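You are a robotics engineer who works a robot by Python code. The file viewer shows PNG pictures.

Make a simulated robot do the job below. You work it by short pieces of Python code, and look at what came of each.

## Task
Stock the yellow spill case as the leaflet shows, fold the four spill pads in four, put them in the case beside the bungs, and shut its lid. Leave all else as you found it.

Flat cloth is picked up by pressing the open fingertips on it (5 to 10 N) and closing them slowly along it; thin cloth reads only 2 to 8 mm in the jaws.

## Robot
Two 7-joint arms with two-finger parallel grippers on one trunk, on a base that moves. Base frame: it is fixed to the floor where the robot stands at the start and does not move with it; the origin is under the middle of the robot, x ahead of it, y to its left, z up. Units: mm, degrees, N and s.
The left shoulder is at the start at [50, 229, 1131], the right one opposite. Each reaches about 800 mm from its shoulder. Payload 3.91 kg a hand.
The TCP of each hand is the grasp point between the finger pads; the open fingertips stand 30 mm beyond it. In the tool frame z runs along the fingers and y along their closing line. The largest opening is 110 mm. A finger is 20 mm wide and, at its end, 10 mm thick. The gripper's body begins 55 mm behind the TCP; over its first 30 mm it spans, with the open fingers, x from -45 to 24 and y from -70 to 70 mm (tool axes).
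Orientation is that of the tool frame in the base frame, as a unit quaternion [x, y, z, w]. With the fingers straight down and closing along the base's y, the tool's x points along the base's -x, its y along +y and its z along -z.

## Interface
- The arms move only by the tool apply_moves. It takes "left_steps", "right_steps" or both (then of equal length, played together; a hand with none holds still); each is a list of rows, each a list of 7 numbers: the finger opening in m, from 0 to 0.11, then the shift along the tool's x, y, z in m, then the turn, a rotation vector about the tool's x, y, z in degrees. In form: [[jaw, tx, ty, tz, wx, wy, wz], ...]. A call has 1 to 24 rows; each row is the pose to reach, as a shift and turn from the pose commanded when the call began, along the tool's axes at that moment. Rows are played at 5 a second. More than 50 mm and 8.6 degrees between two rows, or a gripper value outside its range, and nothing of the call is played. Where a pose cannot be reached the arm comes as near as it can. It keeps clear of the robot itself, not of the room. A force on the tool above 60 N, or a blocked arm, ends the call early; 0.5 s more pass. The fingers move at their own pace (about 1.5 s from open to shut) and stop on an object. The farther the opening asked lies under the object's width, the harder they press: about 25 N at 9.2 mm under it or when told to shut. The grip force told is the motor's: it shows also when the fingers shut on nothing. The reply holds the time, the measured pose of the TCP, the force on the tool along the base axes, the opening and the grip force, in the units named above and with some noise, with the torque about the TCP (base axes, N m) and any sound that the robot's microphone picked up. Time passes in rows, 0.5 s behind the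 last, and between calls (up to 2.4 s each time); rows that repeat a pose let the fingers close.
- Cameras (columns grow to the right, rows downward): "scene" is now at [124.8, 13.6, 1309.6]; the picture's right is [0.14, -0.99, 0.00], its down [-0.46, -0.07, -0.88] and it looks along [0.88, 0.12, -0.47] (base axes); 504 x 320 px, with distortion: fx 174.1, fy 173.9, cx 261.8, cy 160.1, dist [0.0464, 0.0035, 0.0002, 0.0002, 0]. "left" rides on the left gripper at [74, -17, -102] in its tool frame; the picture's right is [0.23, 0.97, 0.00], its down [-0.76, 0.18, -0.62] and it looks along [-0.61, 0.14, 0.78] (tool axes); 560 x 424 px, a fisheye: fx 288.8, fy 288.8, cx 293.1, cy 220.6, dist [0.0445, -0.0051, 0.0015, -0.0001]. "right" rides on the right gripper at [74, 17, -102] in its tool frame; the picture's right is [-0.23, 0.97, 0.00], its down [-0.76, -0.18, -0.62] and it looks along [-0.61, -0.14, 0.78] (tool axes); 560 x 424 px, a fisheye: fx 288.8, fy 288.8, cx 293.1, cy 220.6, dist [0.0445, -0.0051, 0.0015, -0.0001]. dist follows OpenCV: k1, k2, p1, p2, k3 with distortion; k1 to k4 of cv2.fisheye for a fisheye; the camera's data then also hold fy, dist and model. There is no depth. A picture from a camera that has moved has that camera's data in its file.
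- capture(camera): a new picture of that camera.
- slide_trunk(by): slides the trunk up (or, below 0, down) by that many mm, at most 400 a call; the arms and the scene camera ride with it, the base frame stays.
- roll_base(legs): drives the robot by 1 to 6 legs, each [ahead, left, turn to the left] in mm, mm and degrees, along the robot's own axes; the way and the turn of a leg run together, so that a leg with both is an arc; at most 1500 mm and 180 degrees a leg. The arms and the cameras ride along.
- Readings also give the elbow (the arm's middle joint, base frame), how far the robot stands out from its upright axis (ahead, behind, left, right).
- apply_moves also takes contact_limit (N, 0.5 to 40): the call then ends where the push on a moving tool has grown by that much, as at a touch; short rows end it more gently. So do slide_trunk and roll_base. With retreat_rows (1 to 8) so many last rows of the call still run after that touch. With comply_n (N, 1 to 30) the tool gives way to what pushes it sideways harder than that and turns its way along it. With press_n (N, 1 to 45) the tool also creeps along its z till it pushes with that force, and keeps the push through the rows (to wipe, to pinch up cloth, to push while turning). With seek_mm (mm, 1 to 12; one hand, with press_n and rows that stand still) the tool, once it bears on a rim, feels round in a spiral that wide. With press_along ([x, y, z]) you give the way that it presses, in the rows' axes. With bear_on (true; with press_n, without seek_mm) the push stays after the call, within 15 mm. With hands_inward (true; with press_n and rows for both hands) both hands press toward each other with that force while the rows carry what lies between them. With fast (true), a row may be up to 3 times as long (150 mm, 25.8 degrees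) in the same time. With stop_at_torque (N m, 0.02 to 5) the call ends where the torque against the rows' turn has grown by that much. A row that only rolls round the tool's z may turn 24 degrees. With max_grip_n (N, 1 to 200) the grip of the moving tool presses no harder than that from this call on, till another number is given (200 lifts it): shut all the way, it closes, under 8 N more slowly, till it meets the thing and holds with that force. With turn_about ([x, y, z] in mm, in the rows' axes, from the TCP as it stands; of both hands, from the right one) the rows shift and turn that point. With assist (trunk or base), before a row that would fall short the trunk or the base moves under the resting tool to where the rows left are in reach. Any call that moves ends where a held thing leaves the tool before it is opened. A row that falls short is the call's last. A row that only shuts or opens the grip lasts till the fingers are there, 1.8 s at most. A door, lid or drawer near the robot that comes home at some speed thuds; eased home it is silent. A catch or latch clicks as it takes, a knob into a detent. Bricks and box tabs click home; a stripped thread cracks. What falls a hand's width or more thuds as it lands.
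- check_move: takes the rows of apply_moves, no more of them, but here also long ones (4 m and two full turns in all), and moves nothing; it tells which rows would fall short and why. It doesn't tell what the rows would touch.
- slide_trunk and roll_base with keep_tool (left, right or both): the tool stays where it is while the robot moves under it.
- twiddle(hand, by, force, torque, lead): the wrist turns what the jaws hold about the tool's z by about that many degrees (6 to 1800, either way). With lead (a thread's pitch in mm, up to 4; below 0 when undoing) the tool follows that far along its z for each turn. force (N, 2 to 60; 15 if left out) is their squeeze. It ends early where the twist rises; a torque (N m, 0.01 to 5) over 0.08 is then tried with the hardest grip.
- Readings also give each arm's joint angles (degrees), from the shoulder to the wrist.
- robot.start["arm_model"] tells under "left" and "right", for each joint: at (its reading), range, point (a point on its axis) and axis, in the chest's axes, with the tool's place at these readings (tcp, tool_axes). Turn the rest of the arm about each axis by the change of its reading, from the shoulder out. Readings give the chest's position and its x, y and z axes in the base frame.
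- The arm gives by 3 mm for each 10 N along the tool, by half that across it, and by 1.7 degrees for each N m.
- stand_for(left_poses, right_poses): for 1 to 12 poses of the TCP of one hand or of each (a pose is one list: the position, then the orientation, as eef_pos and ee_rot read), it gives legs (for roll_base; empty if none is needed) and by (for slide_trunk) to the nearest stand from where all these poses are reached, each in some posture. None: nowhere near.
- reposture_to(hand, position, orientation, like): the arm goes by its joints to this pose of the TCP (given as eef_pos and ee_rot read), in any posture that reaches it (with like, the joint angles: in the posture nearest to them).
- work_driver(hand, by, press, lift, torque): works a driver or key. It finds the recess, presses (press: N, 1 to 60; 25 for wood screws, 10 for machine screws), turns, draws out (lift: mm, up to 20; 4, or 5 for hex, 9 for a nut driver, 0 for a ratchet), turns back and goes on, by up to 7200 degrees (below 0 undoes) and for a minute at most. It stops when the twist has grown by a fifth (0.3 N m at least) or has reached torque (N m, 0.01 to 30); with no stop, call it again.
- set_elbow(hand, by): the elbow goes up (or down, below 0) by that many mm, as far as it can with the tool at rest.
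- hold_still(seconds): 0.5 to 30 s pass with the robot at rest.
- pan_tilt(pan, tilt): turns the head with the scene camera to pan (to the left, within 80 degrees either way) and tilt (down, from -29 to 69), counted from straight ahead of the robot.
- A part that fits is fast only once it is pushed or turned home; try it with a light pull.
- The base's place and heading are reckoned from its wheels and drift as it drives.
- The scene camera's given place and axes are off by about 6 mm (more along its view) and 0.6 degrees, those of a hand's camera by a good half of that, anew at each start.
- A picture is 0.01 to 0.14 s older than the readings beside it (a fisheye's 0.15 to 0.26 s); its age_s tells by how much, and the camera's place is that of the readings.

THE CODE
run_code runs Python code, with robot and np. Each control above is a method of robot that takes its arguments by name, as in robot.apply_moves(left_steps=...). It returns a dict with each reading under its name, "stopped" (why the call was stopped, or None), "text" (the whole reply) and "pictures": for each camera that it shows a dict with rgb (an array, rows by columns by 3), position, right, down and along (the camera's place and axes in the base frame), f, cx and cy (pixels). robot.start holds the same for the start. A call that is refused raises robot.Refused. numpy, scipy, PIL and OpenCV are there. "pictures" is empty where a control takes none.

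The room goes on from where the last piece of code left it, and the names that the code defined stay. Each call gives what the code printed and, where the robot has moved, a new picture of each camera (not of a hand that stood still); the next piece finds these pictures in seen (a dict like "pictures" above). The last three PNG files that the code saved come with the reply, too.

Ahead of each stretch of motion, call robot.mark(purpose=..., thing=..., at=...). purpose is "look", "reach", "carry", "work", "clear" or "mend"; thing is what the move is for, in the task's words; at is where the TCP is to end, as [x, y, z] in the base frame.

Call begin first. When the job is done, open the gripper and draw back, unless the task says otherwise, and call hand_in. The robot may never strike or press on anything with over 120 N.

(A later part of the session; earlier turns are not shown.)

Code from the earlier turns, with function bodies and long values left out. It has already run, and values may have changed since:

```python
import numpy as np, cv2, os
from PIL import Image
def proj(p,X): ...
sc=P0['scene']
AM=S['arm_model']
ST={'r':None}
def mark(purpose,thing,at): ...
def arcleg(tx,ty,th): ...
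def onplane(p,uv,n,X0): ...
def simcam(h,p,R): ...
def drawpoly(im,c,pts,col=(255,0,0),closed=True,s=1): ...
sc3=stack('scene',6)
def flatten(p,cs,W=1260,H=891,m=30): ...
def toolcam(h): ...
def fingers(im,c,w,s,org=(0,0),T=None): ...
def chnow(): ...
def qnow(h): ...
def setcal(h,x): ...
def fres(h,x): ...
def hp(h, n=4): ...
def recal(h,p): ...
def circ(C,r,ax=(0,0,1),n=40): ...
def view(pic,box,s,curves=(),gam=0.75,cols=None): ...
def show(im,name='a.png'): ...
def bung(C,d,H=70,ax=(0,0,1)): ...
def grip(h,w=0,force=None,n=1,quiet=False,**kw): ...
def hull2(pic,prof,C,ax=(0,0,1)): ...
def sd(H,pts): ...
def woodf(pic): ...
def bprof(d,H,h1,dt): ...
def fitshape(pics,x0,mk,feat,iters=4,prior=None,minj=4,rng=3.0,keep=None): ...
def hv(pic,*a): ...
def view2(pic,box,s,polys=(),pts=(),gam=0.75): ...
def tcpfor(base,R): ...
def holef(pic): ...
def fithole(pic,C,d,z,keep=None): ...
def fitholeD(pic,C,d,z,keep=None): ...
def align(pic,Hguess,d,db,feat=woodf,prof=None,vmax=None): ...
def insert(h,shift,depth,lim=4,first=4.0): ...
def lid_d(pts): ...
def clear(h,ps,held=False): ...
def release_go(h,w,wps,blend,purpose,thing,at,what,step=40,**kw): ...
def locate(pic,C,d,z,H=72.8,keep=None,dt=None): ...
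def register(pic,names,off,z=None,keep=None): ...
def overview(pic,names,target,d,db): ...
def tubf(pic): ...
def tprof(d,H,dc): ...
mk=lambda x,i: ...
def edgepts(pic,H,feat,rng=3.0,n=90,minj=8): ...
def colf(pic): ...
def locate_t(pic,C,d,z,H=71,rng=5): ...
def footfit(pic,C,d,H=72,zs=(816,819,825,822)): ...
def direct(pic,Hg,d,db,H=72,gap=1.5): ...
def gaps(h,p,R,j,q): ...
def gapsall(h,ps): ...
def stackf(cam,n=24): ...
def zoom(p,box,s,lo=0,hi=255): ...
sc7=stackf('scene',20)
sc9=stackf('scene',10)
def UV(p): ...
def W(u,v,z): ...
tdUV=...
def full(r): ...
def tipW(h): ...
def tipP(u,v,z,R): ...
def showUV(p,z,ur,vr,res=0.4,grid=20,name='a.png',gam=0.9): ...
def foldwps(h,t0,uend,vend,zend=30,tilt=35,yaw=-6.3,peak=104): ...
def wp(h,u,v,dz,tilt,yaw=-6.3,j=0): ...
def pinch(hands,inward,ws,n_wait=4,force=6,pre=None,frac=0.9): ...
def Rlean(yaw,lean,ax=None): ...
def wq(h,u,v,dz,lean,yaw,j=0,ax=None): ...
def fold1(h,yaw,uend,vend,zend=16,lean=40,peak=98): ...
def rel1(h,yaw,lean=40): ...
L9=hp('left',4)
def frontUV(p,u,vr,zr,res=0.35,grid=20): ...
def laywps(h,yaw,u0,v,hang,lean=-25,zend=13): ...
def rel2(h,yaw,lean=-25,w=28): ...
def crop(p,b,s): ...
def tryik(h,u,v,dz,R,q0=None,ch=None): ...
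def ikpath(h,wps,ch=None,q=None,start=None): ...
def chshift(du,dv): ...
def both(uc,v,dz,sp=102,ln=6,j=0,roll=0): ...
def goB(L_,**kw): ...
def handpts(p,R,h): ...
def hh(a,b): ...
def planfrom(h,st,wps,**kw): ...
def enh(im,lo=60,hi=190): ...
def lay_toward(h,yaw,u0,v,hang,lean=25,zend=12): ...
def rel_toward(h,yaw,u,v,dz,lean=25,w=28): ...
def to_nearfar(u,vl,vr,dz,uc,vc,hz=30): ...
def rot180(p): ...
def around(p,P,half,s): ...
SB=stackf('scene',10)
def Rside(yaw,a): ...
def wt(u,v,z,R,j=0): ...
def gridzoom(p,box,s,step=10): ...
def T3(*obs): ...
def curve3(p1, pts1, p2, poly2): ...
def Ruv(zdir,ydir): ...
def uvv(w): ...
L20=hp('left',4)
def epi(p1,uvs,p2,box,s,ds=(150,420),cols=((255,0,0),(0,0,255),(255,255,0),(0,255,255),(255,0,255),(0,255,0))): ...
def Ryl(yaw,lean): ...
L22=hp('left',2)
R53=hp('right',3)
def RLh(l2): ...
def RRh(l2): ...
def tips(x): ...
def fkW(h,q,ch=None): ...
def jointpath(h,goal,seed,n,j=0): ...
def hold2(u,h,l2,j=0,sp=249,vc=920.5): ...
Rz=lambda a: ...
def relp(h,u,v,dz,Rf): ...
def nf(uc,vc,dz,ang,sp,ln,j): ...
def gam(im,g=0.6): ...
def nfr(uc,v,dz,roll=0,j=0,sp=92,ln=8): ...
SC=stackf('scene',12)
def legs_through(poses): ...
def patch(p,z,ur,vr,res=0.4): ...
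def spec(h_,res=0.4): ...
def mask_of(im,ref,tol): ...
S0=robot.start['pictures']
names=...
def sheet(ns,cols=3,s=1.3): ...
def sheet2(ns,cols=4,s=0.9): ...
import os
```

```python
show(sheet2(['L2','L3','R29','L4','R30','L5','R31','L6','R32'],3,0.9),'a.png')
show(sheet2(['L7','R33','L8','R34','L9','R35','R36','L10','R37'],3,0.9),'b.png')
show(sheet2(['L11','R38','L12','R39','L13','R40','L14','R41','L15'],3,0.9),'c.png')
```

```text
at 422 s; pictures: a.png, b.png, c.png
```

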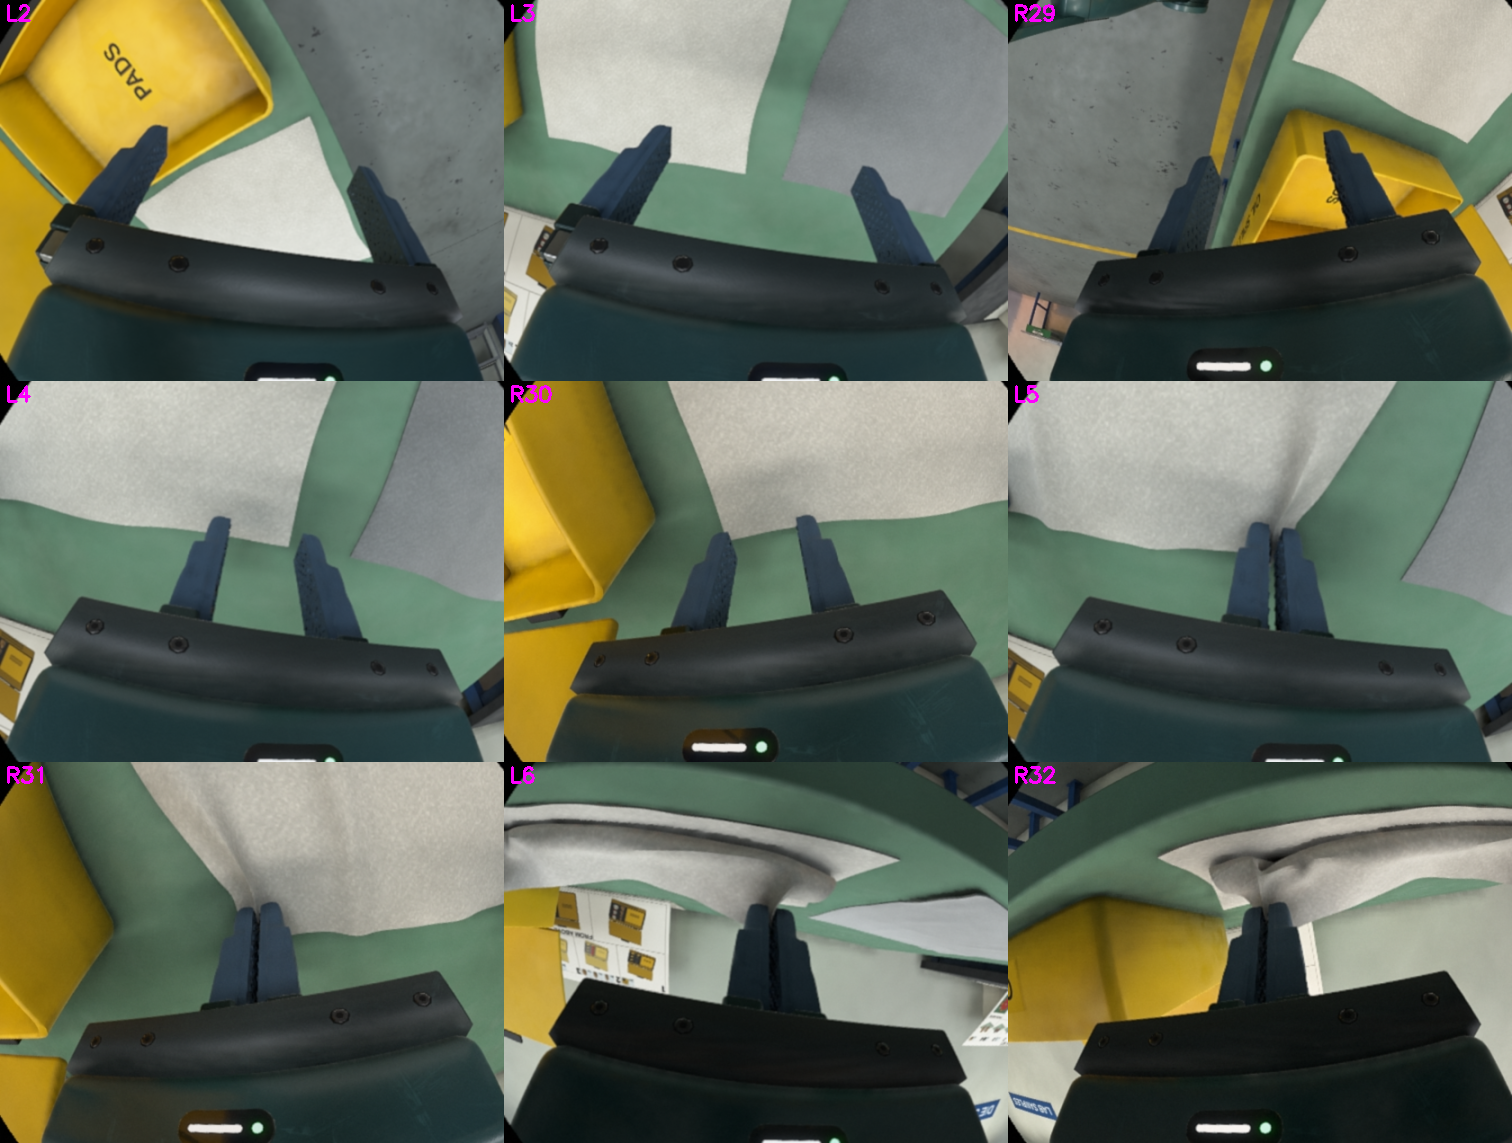

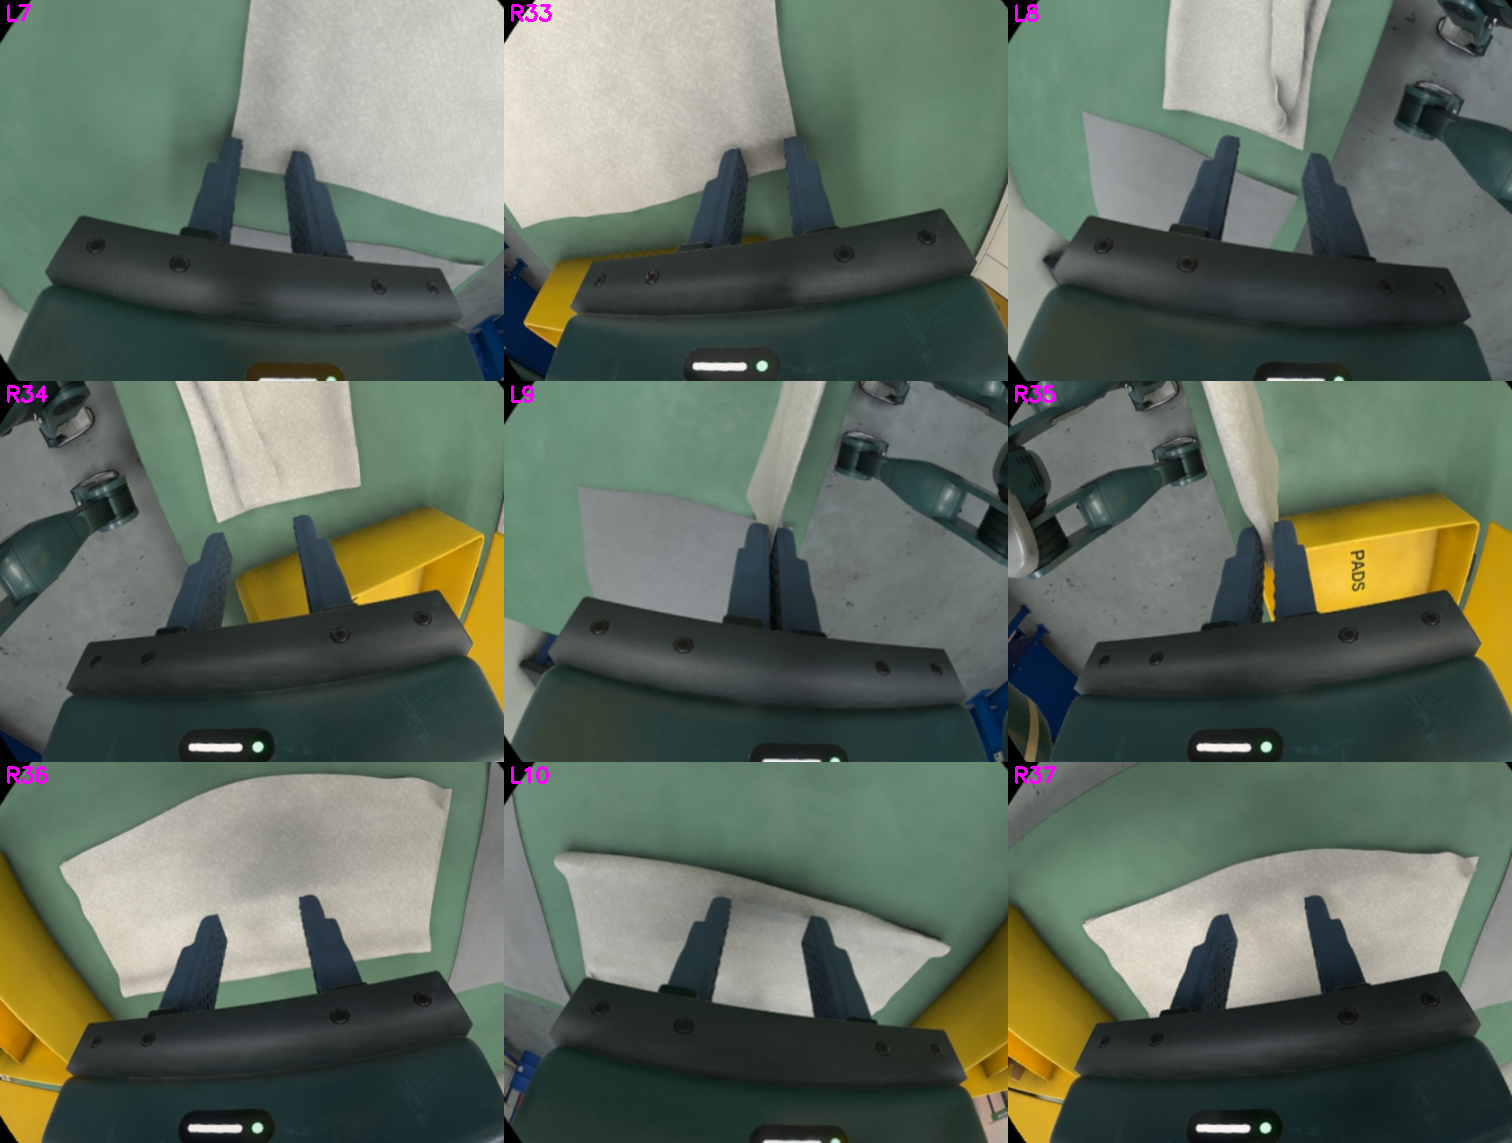

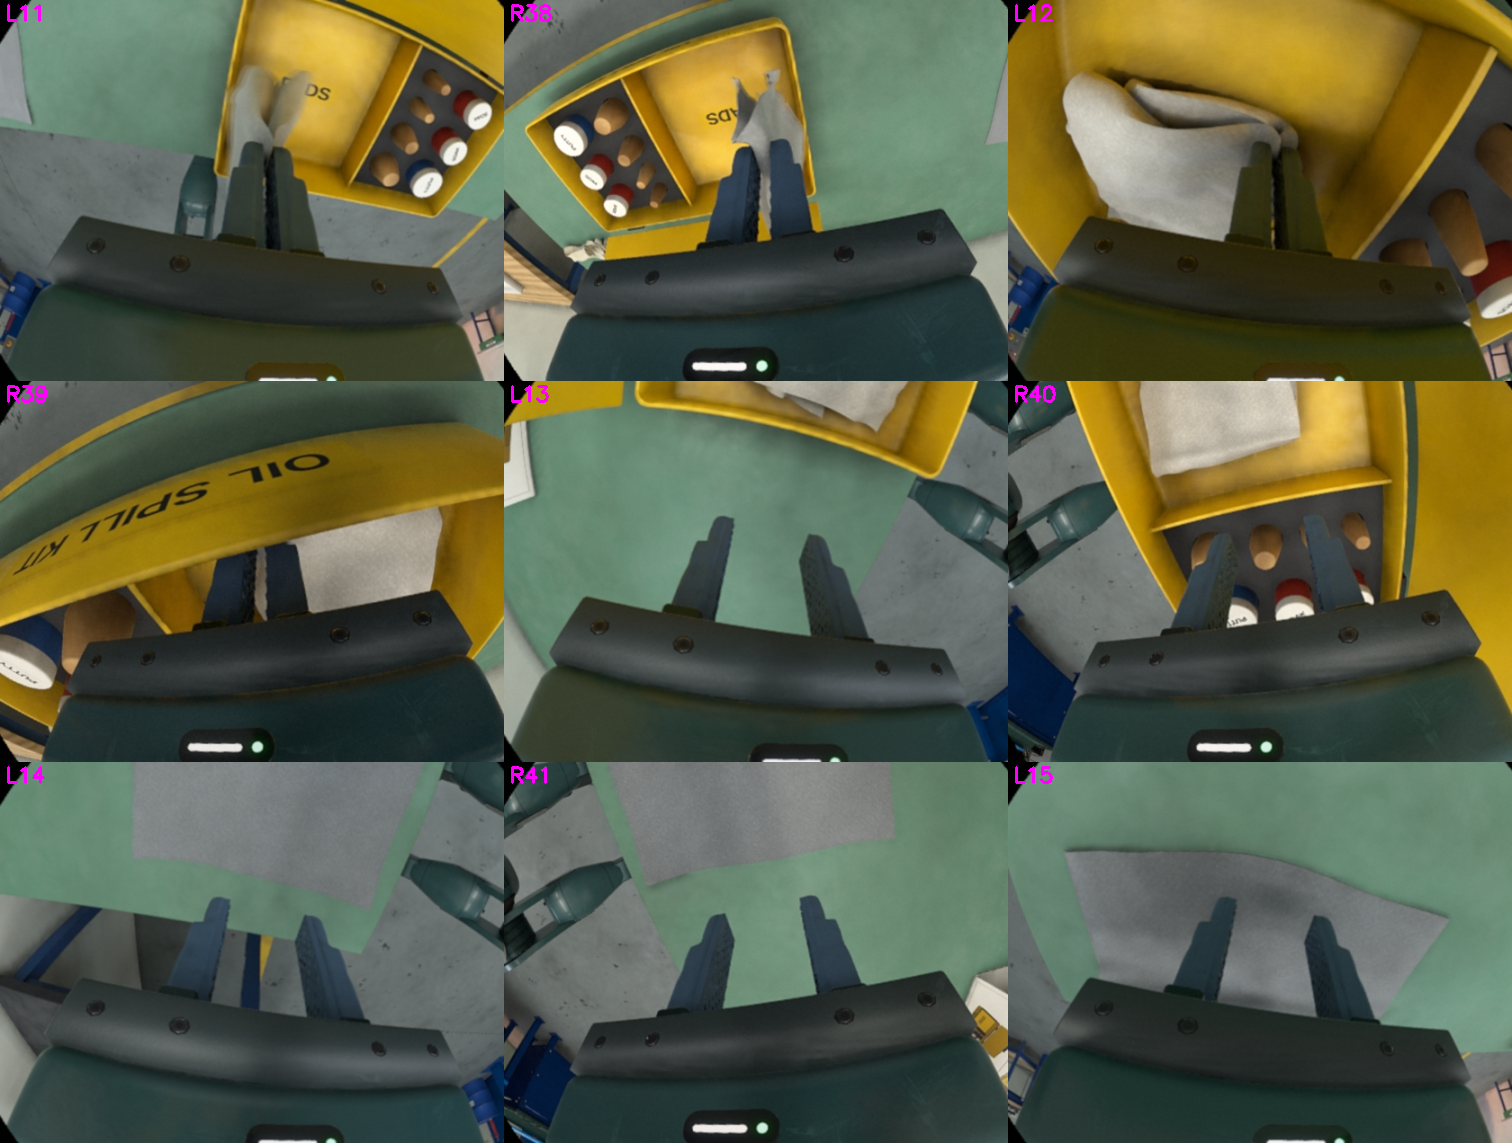

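```python
a=zoom(SB,(245,135,345,215),9); 
b=zoom(L22,(400,150,560,260),7)
c=zoom(R53,(40,20,220,150),7)
show(a,'a.png'); show(np.ascontiguousarray(b[::-1,::-1]),'b.png'); show(c,'c.png')
for n in ['SB','L22','R53','SC','sc7','sc2']: print(n,np.round(UV(globals()[n]['position'])))
```

```text
SB [ 154. 1021. 1327.]
L22 [ 531.  893. 1302.]
R53 [ 471.  935. 1052.]
SC [-540.  514. 1298.]
sc7 [ 265.  195. 1302.]
sc2 [  84.   72. 1287.]
at 422 s; pictures: a.png, b.png, c.png
```

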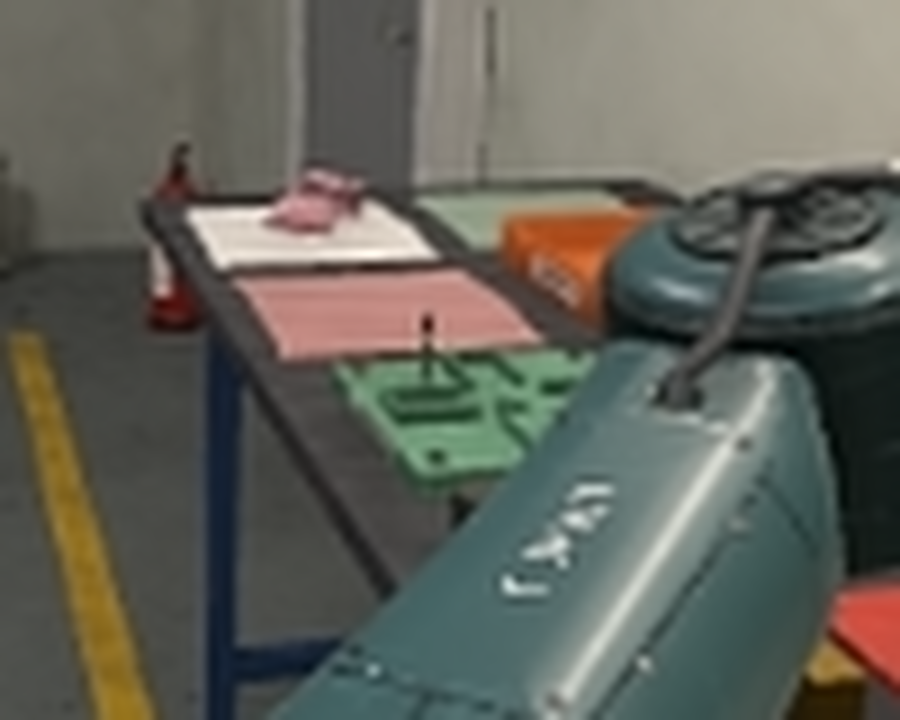

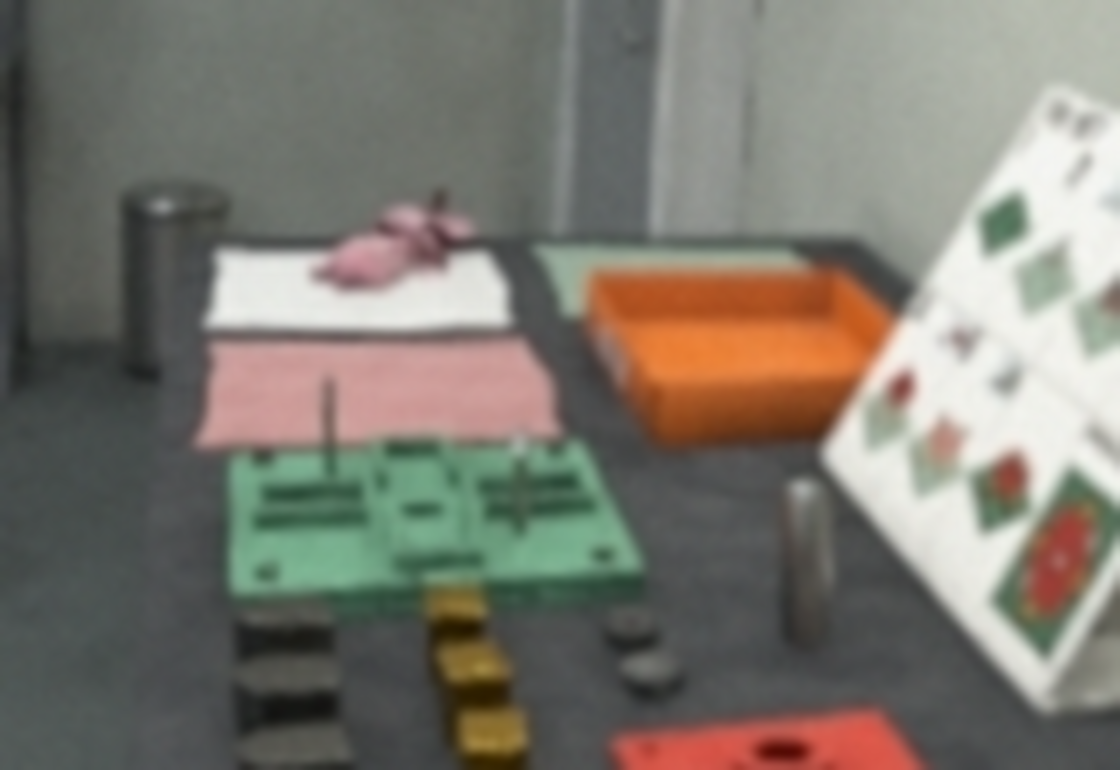

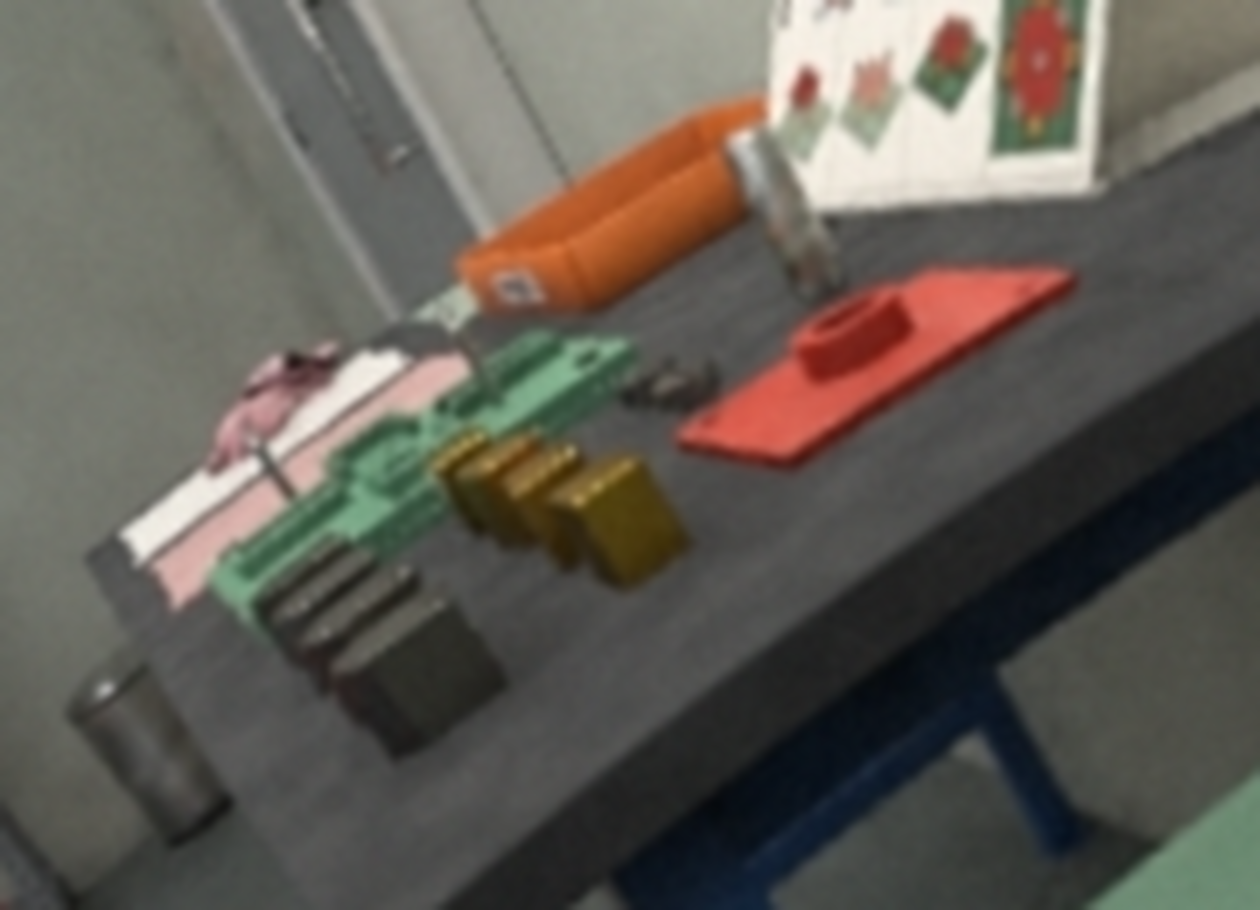

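```python
def enh(im,k=3.0):
    f=im.astype(np.float32); g=cv2.GaussianBlur(f,(0,0),25); return np.clip(128+(cv2.GaussianBlur(f,(0,0),0.7)-g)*k,0,255).astype(np.uint8)
ims=[cv2.resize(enh(globals()[n]['rgb'][:300],4),None,fx=1.3,fy=1.3) for n in ['L18','L20','R54','R52']]
show(np.vstack([np.hstack(ims[:2]),np.hstack(ims[2:])]),'a.png')
z=zoom(SC,(90,60,400,250),5); show((255*(z/255.)**0.7).astype(np.uint8),'b.png')
show(sheet2(['R1','R2','R3','R4','L1','R48'],3,1.1),'c.png')
```

```text
at 422 s; pictures: a.png, b.png, c.png
```

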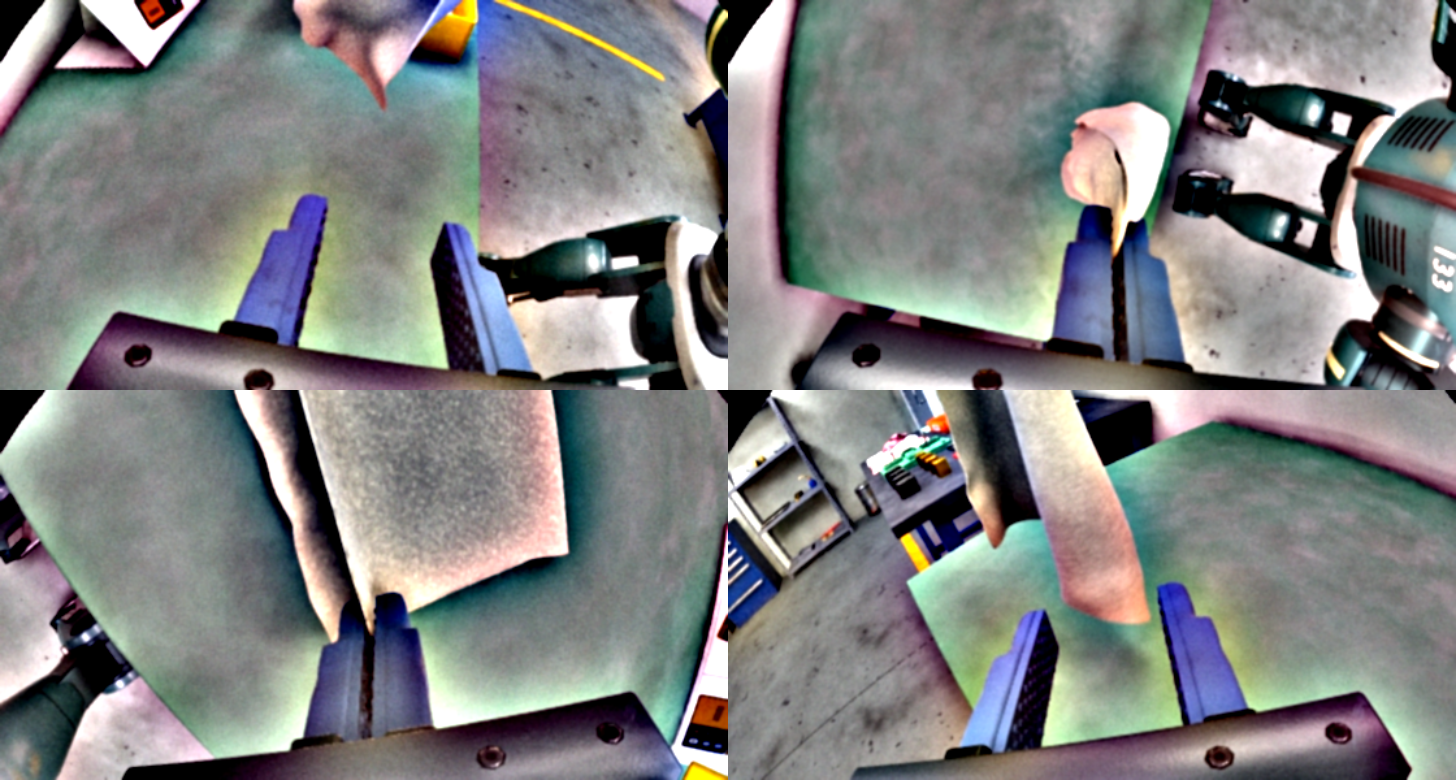

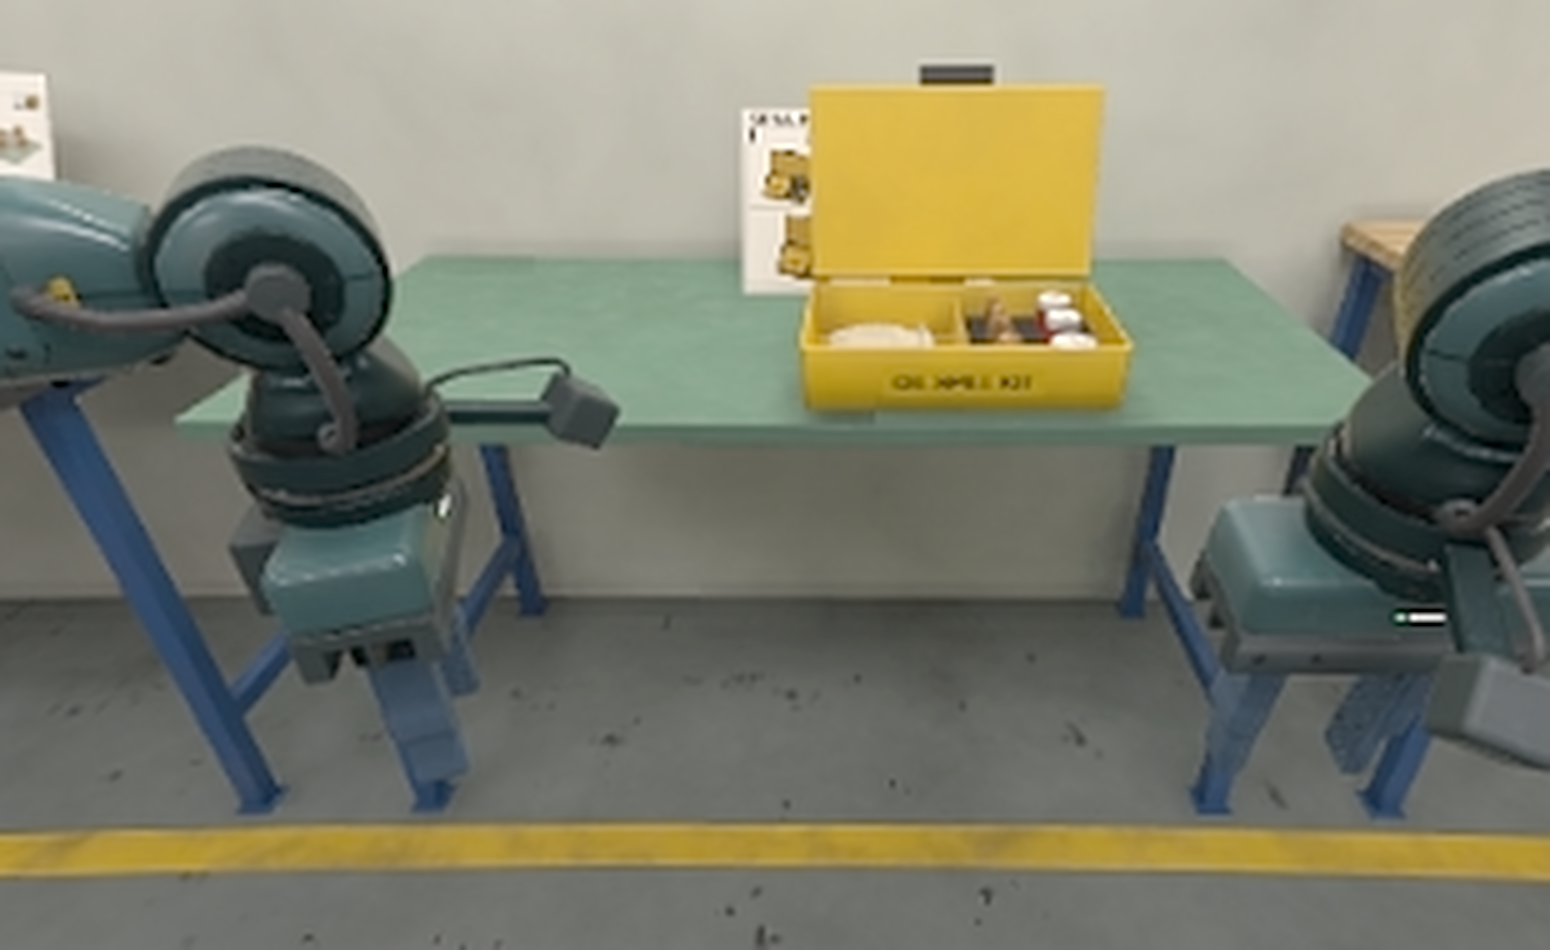

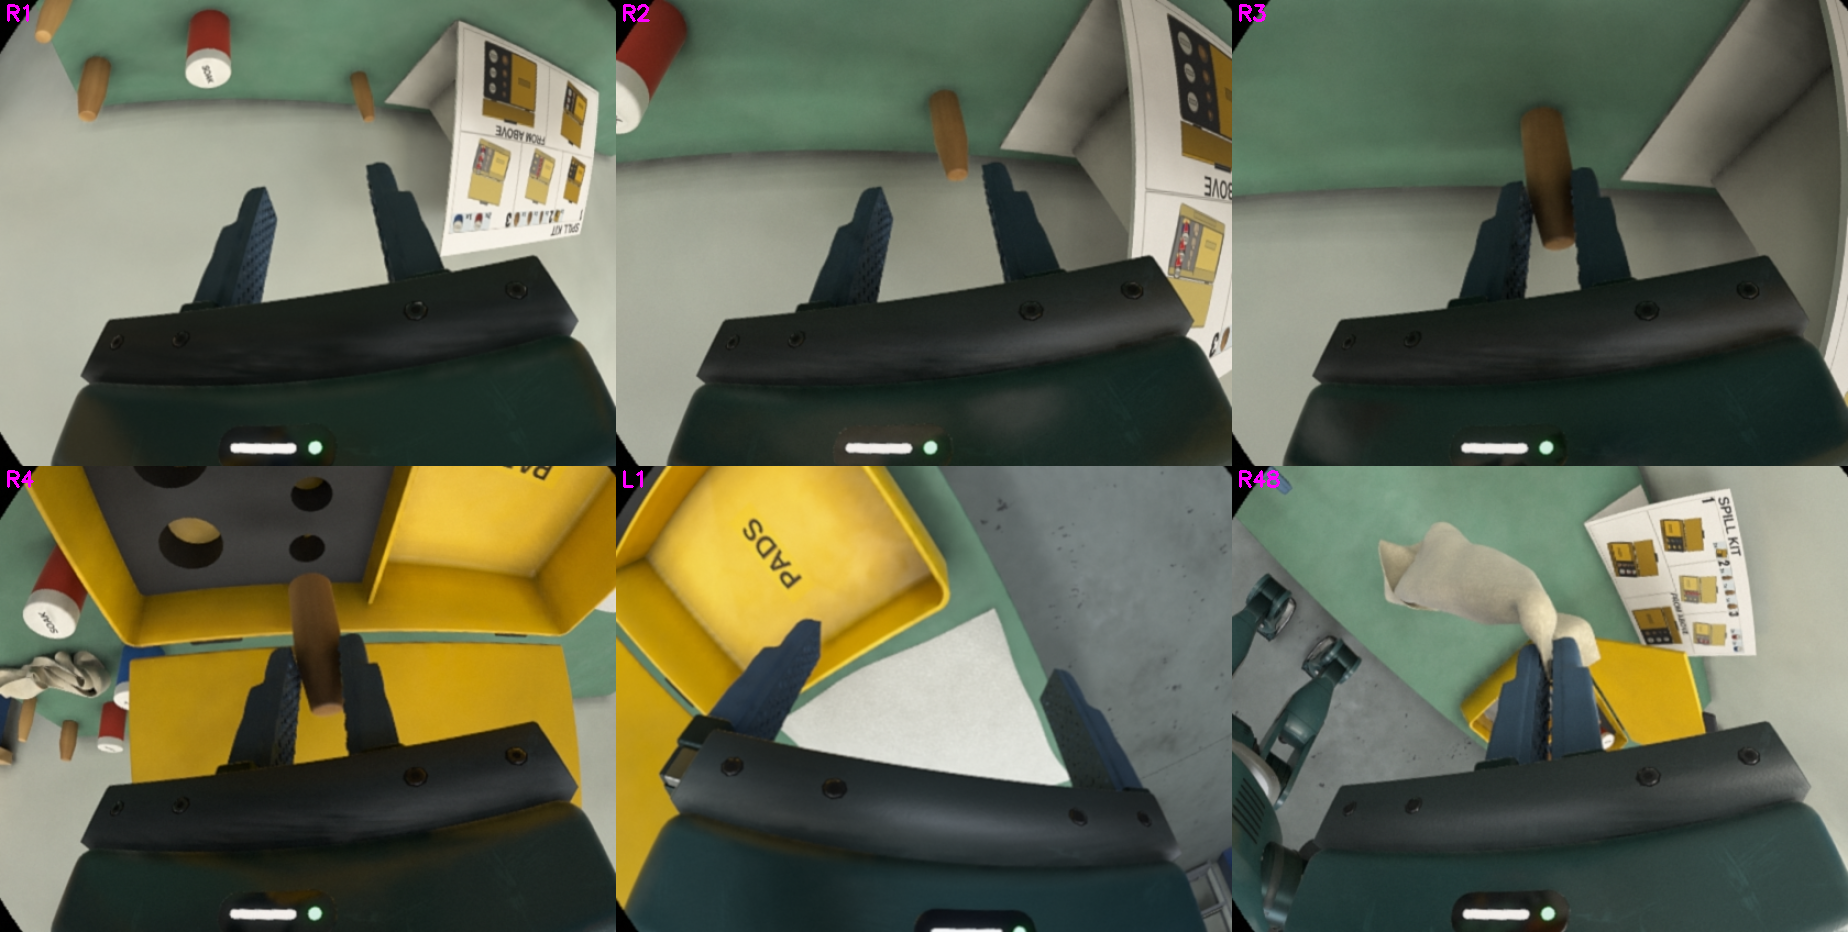

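```python
ns=['SC','sc9','sc15','SB','L14','L23','L22','L21','L26','L8']
ims=[]
for n in ns:
    im=tdUV(globals()[n],0,(200,1300),(700,1900),res=3.2,grid=200,gam=0.6).copy(); cv2.putText(im,n,(150,330),0,0.8,(0,0,255),2); ims.append(im)
show(np.vstack([np.hstack(ims[:5]),np.hstack(ims[5:])]),'a.png')
ns=['SC','SF','SG','R46','R47','R45','R44','R58']
ims=[]
for n in ns+['S0r','sc']:
    p=S0['right'] if n=='S0r' else globals()[n]
    im=tdUV(p,0,(200,1300),(-800,400),res=3.2,grid=200,gam=0.6).copy(); cv2.putText(im,n,(150,330),0,0.8,(0,0,255),2); ims.append(im)
show(np.vstack([np.hstack(ims[:5]),np.hstack(ims[5:])]),'b.png')
```

```text
at 422 s; pictures: a.png, b.png
```

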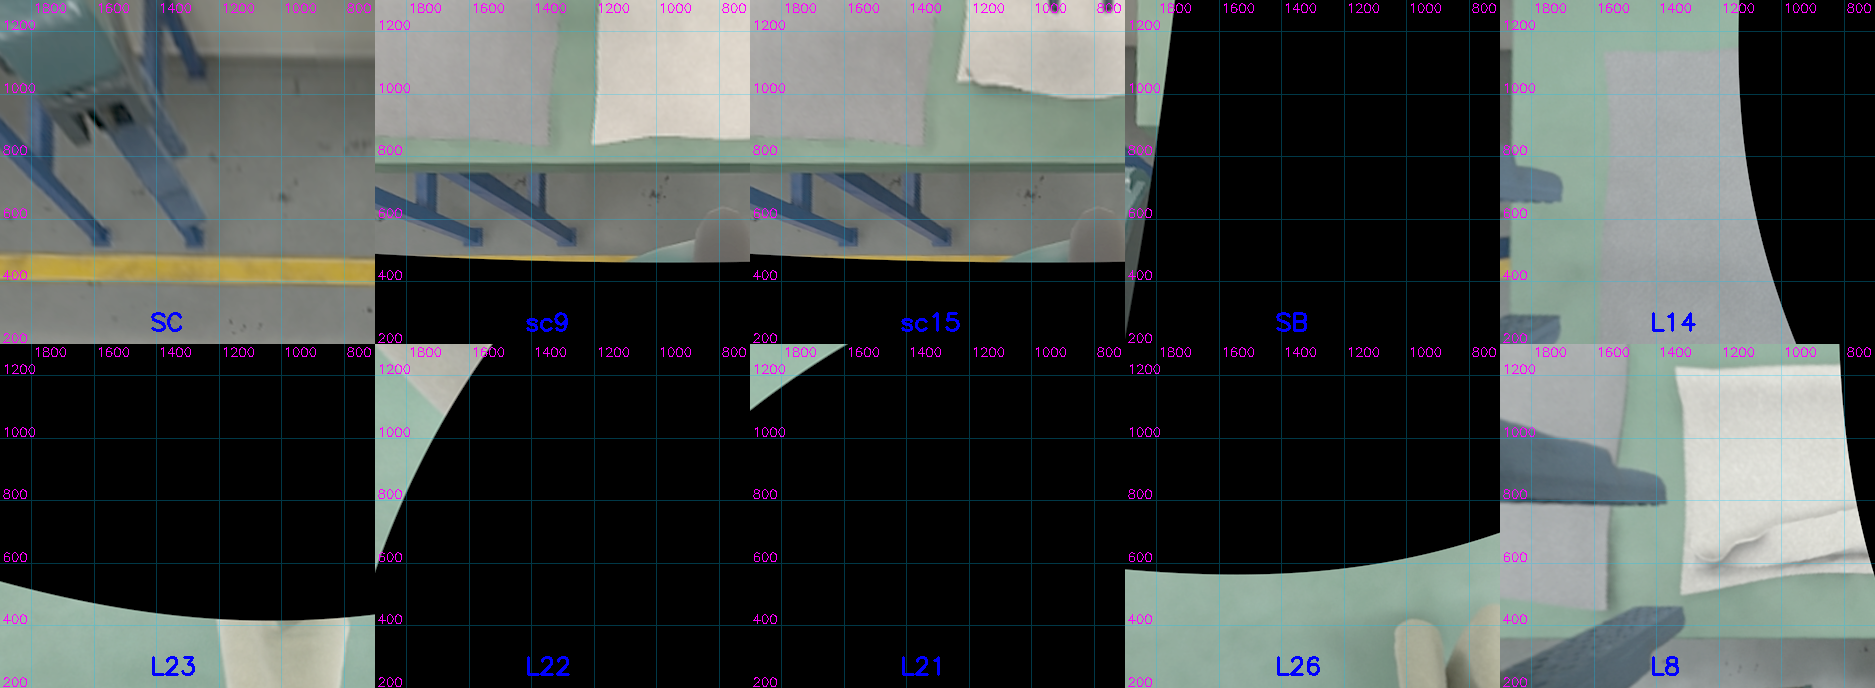

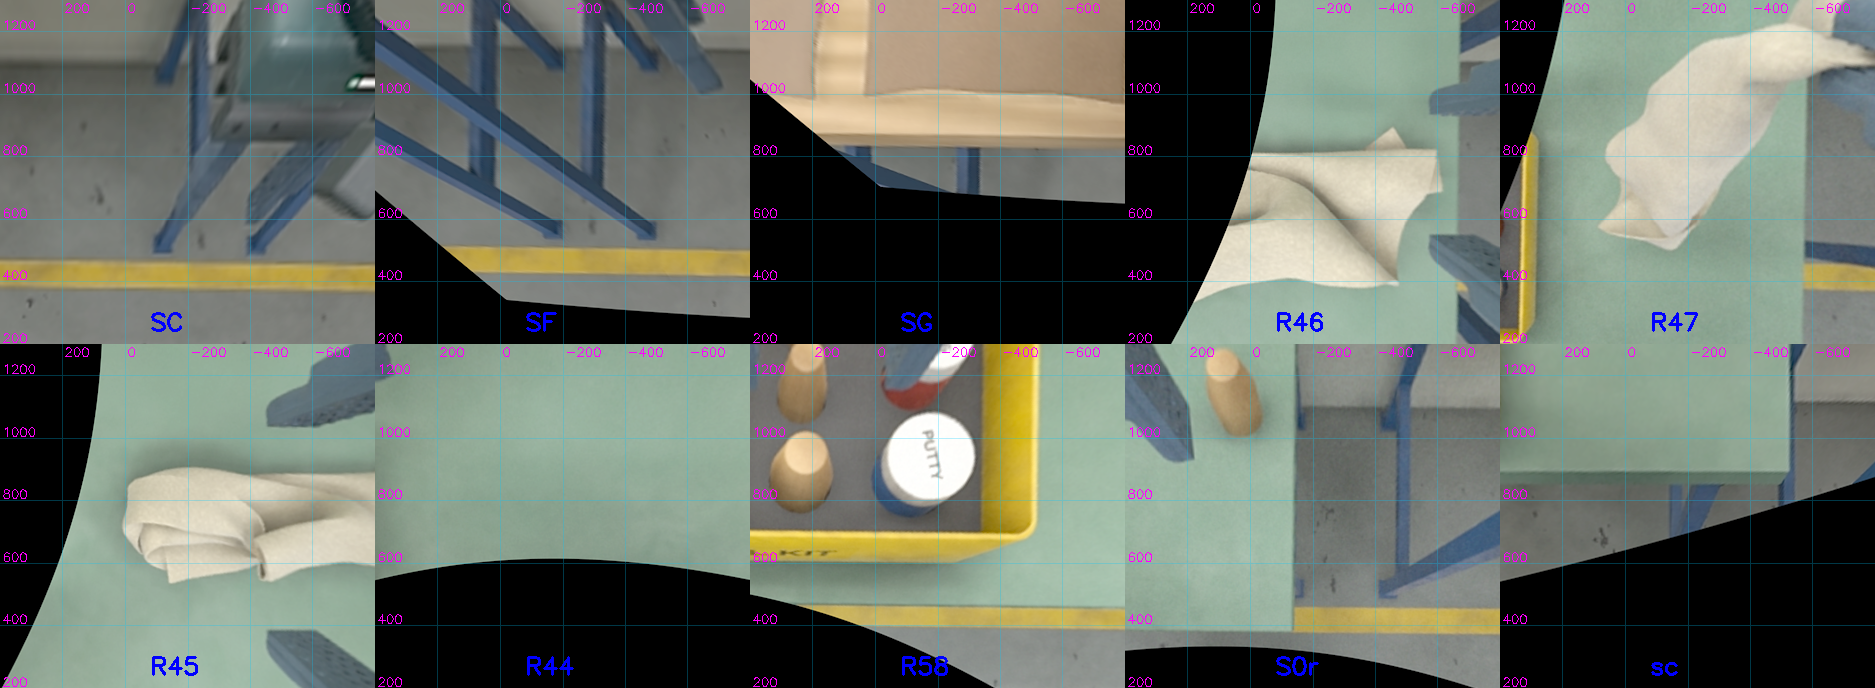

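```python
def around(p,X,hw,hh_,s):
    c=proj(p,X); x0=int(max(0,c[0]-hw)); y0=int(max(0,c[1]-hh_)); x0=min(x0,p['rgb'].shape[1]-2*hw); y0=min(y0,p['rgb'].shape[0]-2*hh_)
    return gridzoom(p,(x0,y0,x0+2*hw,y0+2*hh_),s,10)
Xt=W(800,380,1150)
ims=[]
for n in ['sc','sc3','sc7','sc9','sc15','R48']:
    im=around(globals()[n],Xt,40,25,10); cv2.putText(im,n,(700,480),0,0.8,(0,0,255),2); ims.append(im); print(n,np.round(UV(globals()[n]['position'])))
show(np.vstack([np.hstack(ims[i:i+2]) for i in (0,2,4)]),'a.png')
# which stored hand pictures see the tab
for n,p in list(globals().items()):
    if isinstance(p,dict) and 'rgb' in p and p.get('model')=='fisheye' and 'position' in p:
        c=proj(p,Xt); d=(Xt-p['position'])@p['along']
        if 0<c[0]<560 and 0<c[1]<290 and d>0: print(n,np.round(c),np.round(UV(p['position'])))
```

```text
sc [ 123.   27. 1310.]
sc3 [ 320.  119. 1295.]
sc7 [ 265.  195. 1302.]
sc9 [ 222.  770. 1288.]
sc15 [ 222.  771. 1289.]
R48 [ 577.  916. 1413.]
R48 [434. 231.] [ 577.  916. 1413.]
at 422 s; pictures: a.png
```

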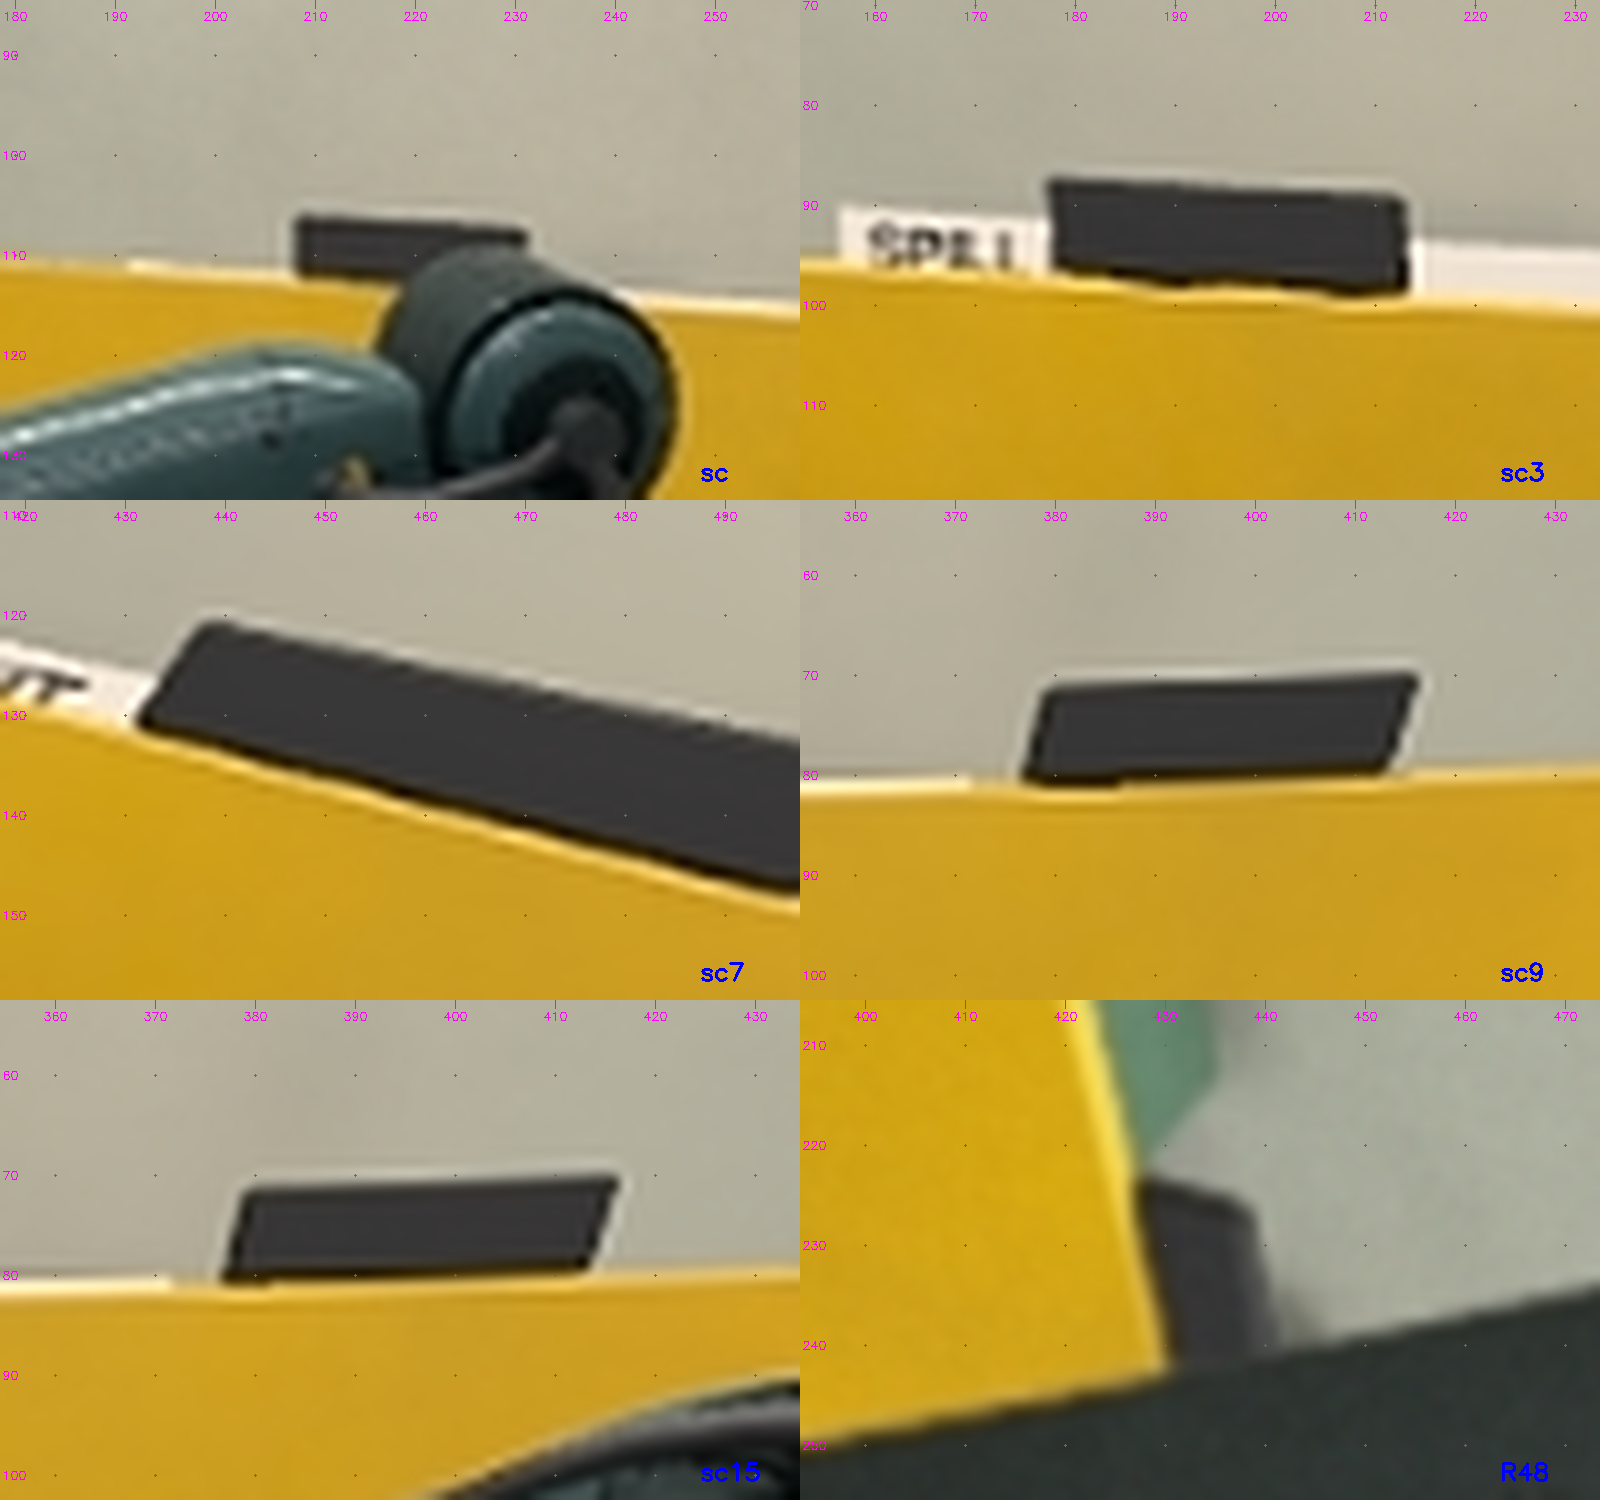

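```python
print('tab top left'); T3((sc,(207.8,105.8)),(sc3,(177.2,87.0)),(sc7,(437.8,120.3)),(sc9,(378.8,71.2)))
print('tab top right'); T3((sc,(231.2,107.2)),(sc3,(213.2,88.9)),(sc9,(416.3,69.6)))
print('tab bottom left'); T3((sc,(207.8,112)),(sc3,(177.7,96.5)),(sc7,(431,131.2)),(sc9,(376.3,81)))
print('tab bottom right'); T3((sc3,(213.4,99.2)),(sc9,(413.2,79.8)))
print([l for l in ST['r']['text'].split('\n') if l.startswith(('stands','trunk','head'))])
print(np.round(UV(L20['position'])))
a=tdUV(L20,60,(-200,700),(400,1400),res=1.2,grid=100,gam=0.7)
b=tdUV(L9,60,(-200,700),(300,1300),res=1.2,grid=100,gam=0.7)
show(np.hstack([a,b]),'a.png')
print(AM['left']['range'])
```

```text
tab top left
[ 807.7  430.4 1167.5] [1.5, 1.3, 2.0, 0.4]
tab top right
[ 808.3  327.1 1167.5] [1.1, 1.7, 0.8]
tab bottom left
[ 800.1  430.3 1143. ] [1.5, 0.5, 2.8, 0.4]
tab bottom right
[ 803.1  324.7 1142. ] [0.6, 0.6]
['trunk travel left (down, up): [-346.0, 157.0]', 'stands out: [550.0, 300.0, 440.0, 430.0]', 'head pan, tilt: [-75.0, 14.1]']
[ 573.  961. 1412.]
[[-66.0, 170.0], [-23.0, 147.0], [-147.0, 147.0], [2.0, 144.0], [-164.0, 164.0], [-115.0, 115.0], [-172.0, 172.0]]
at 422 s; pictures: a.png
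```

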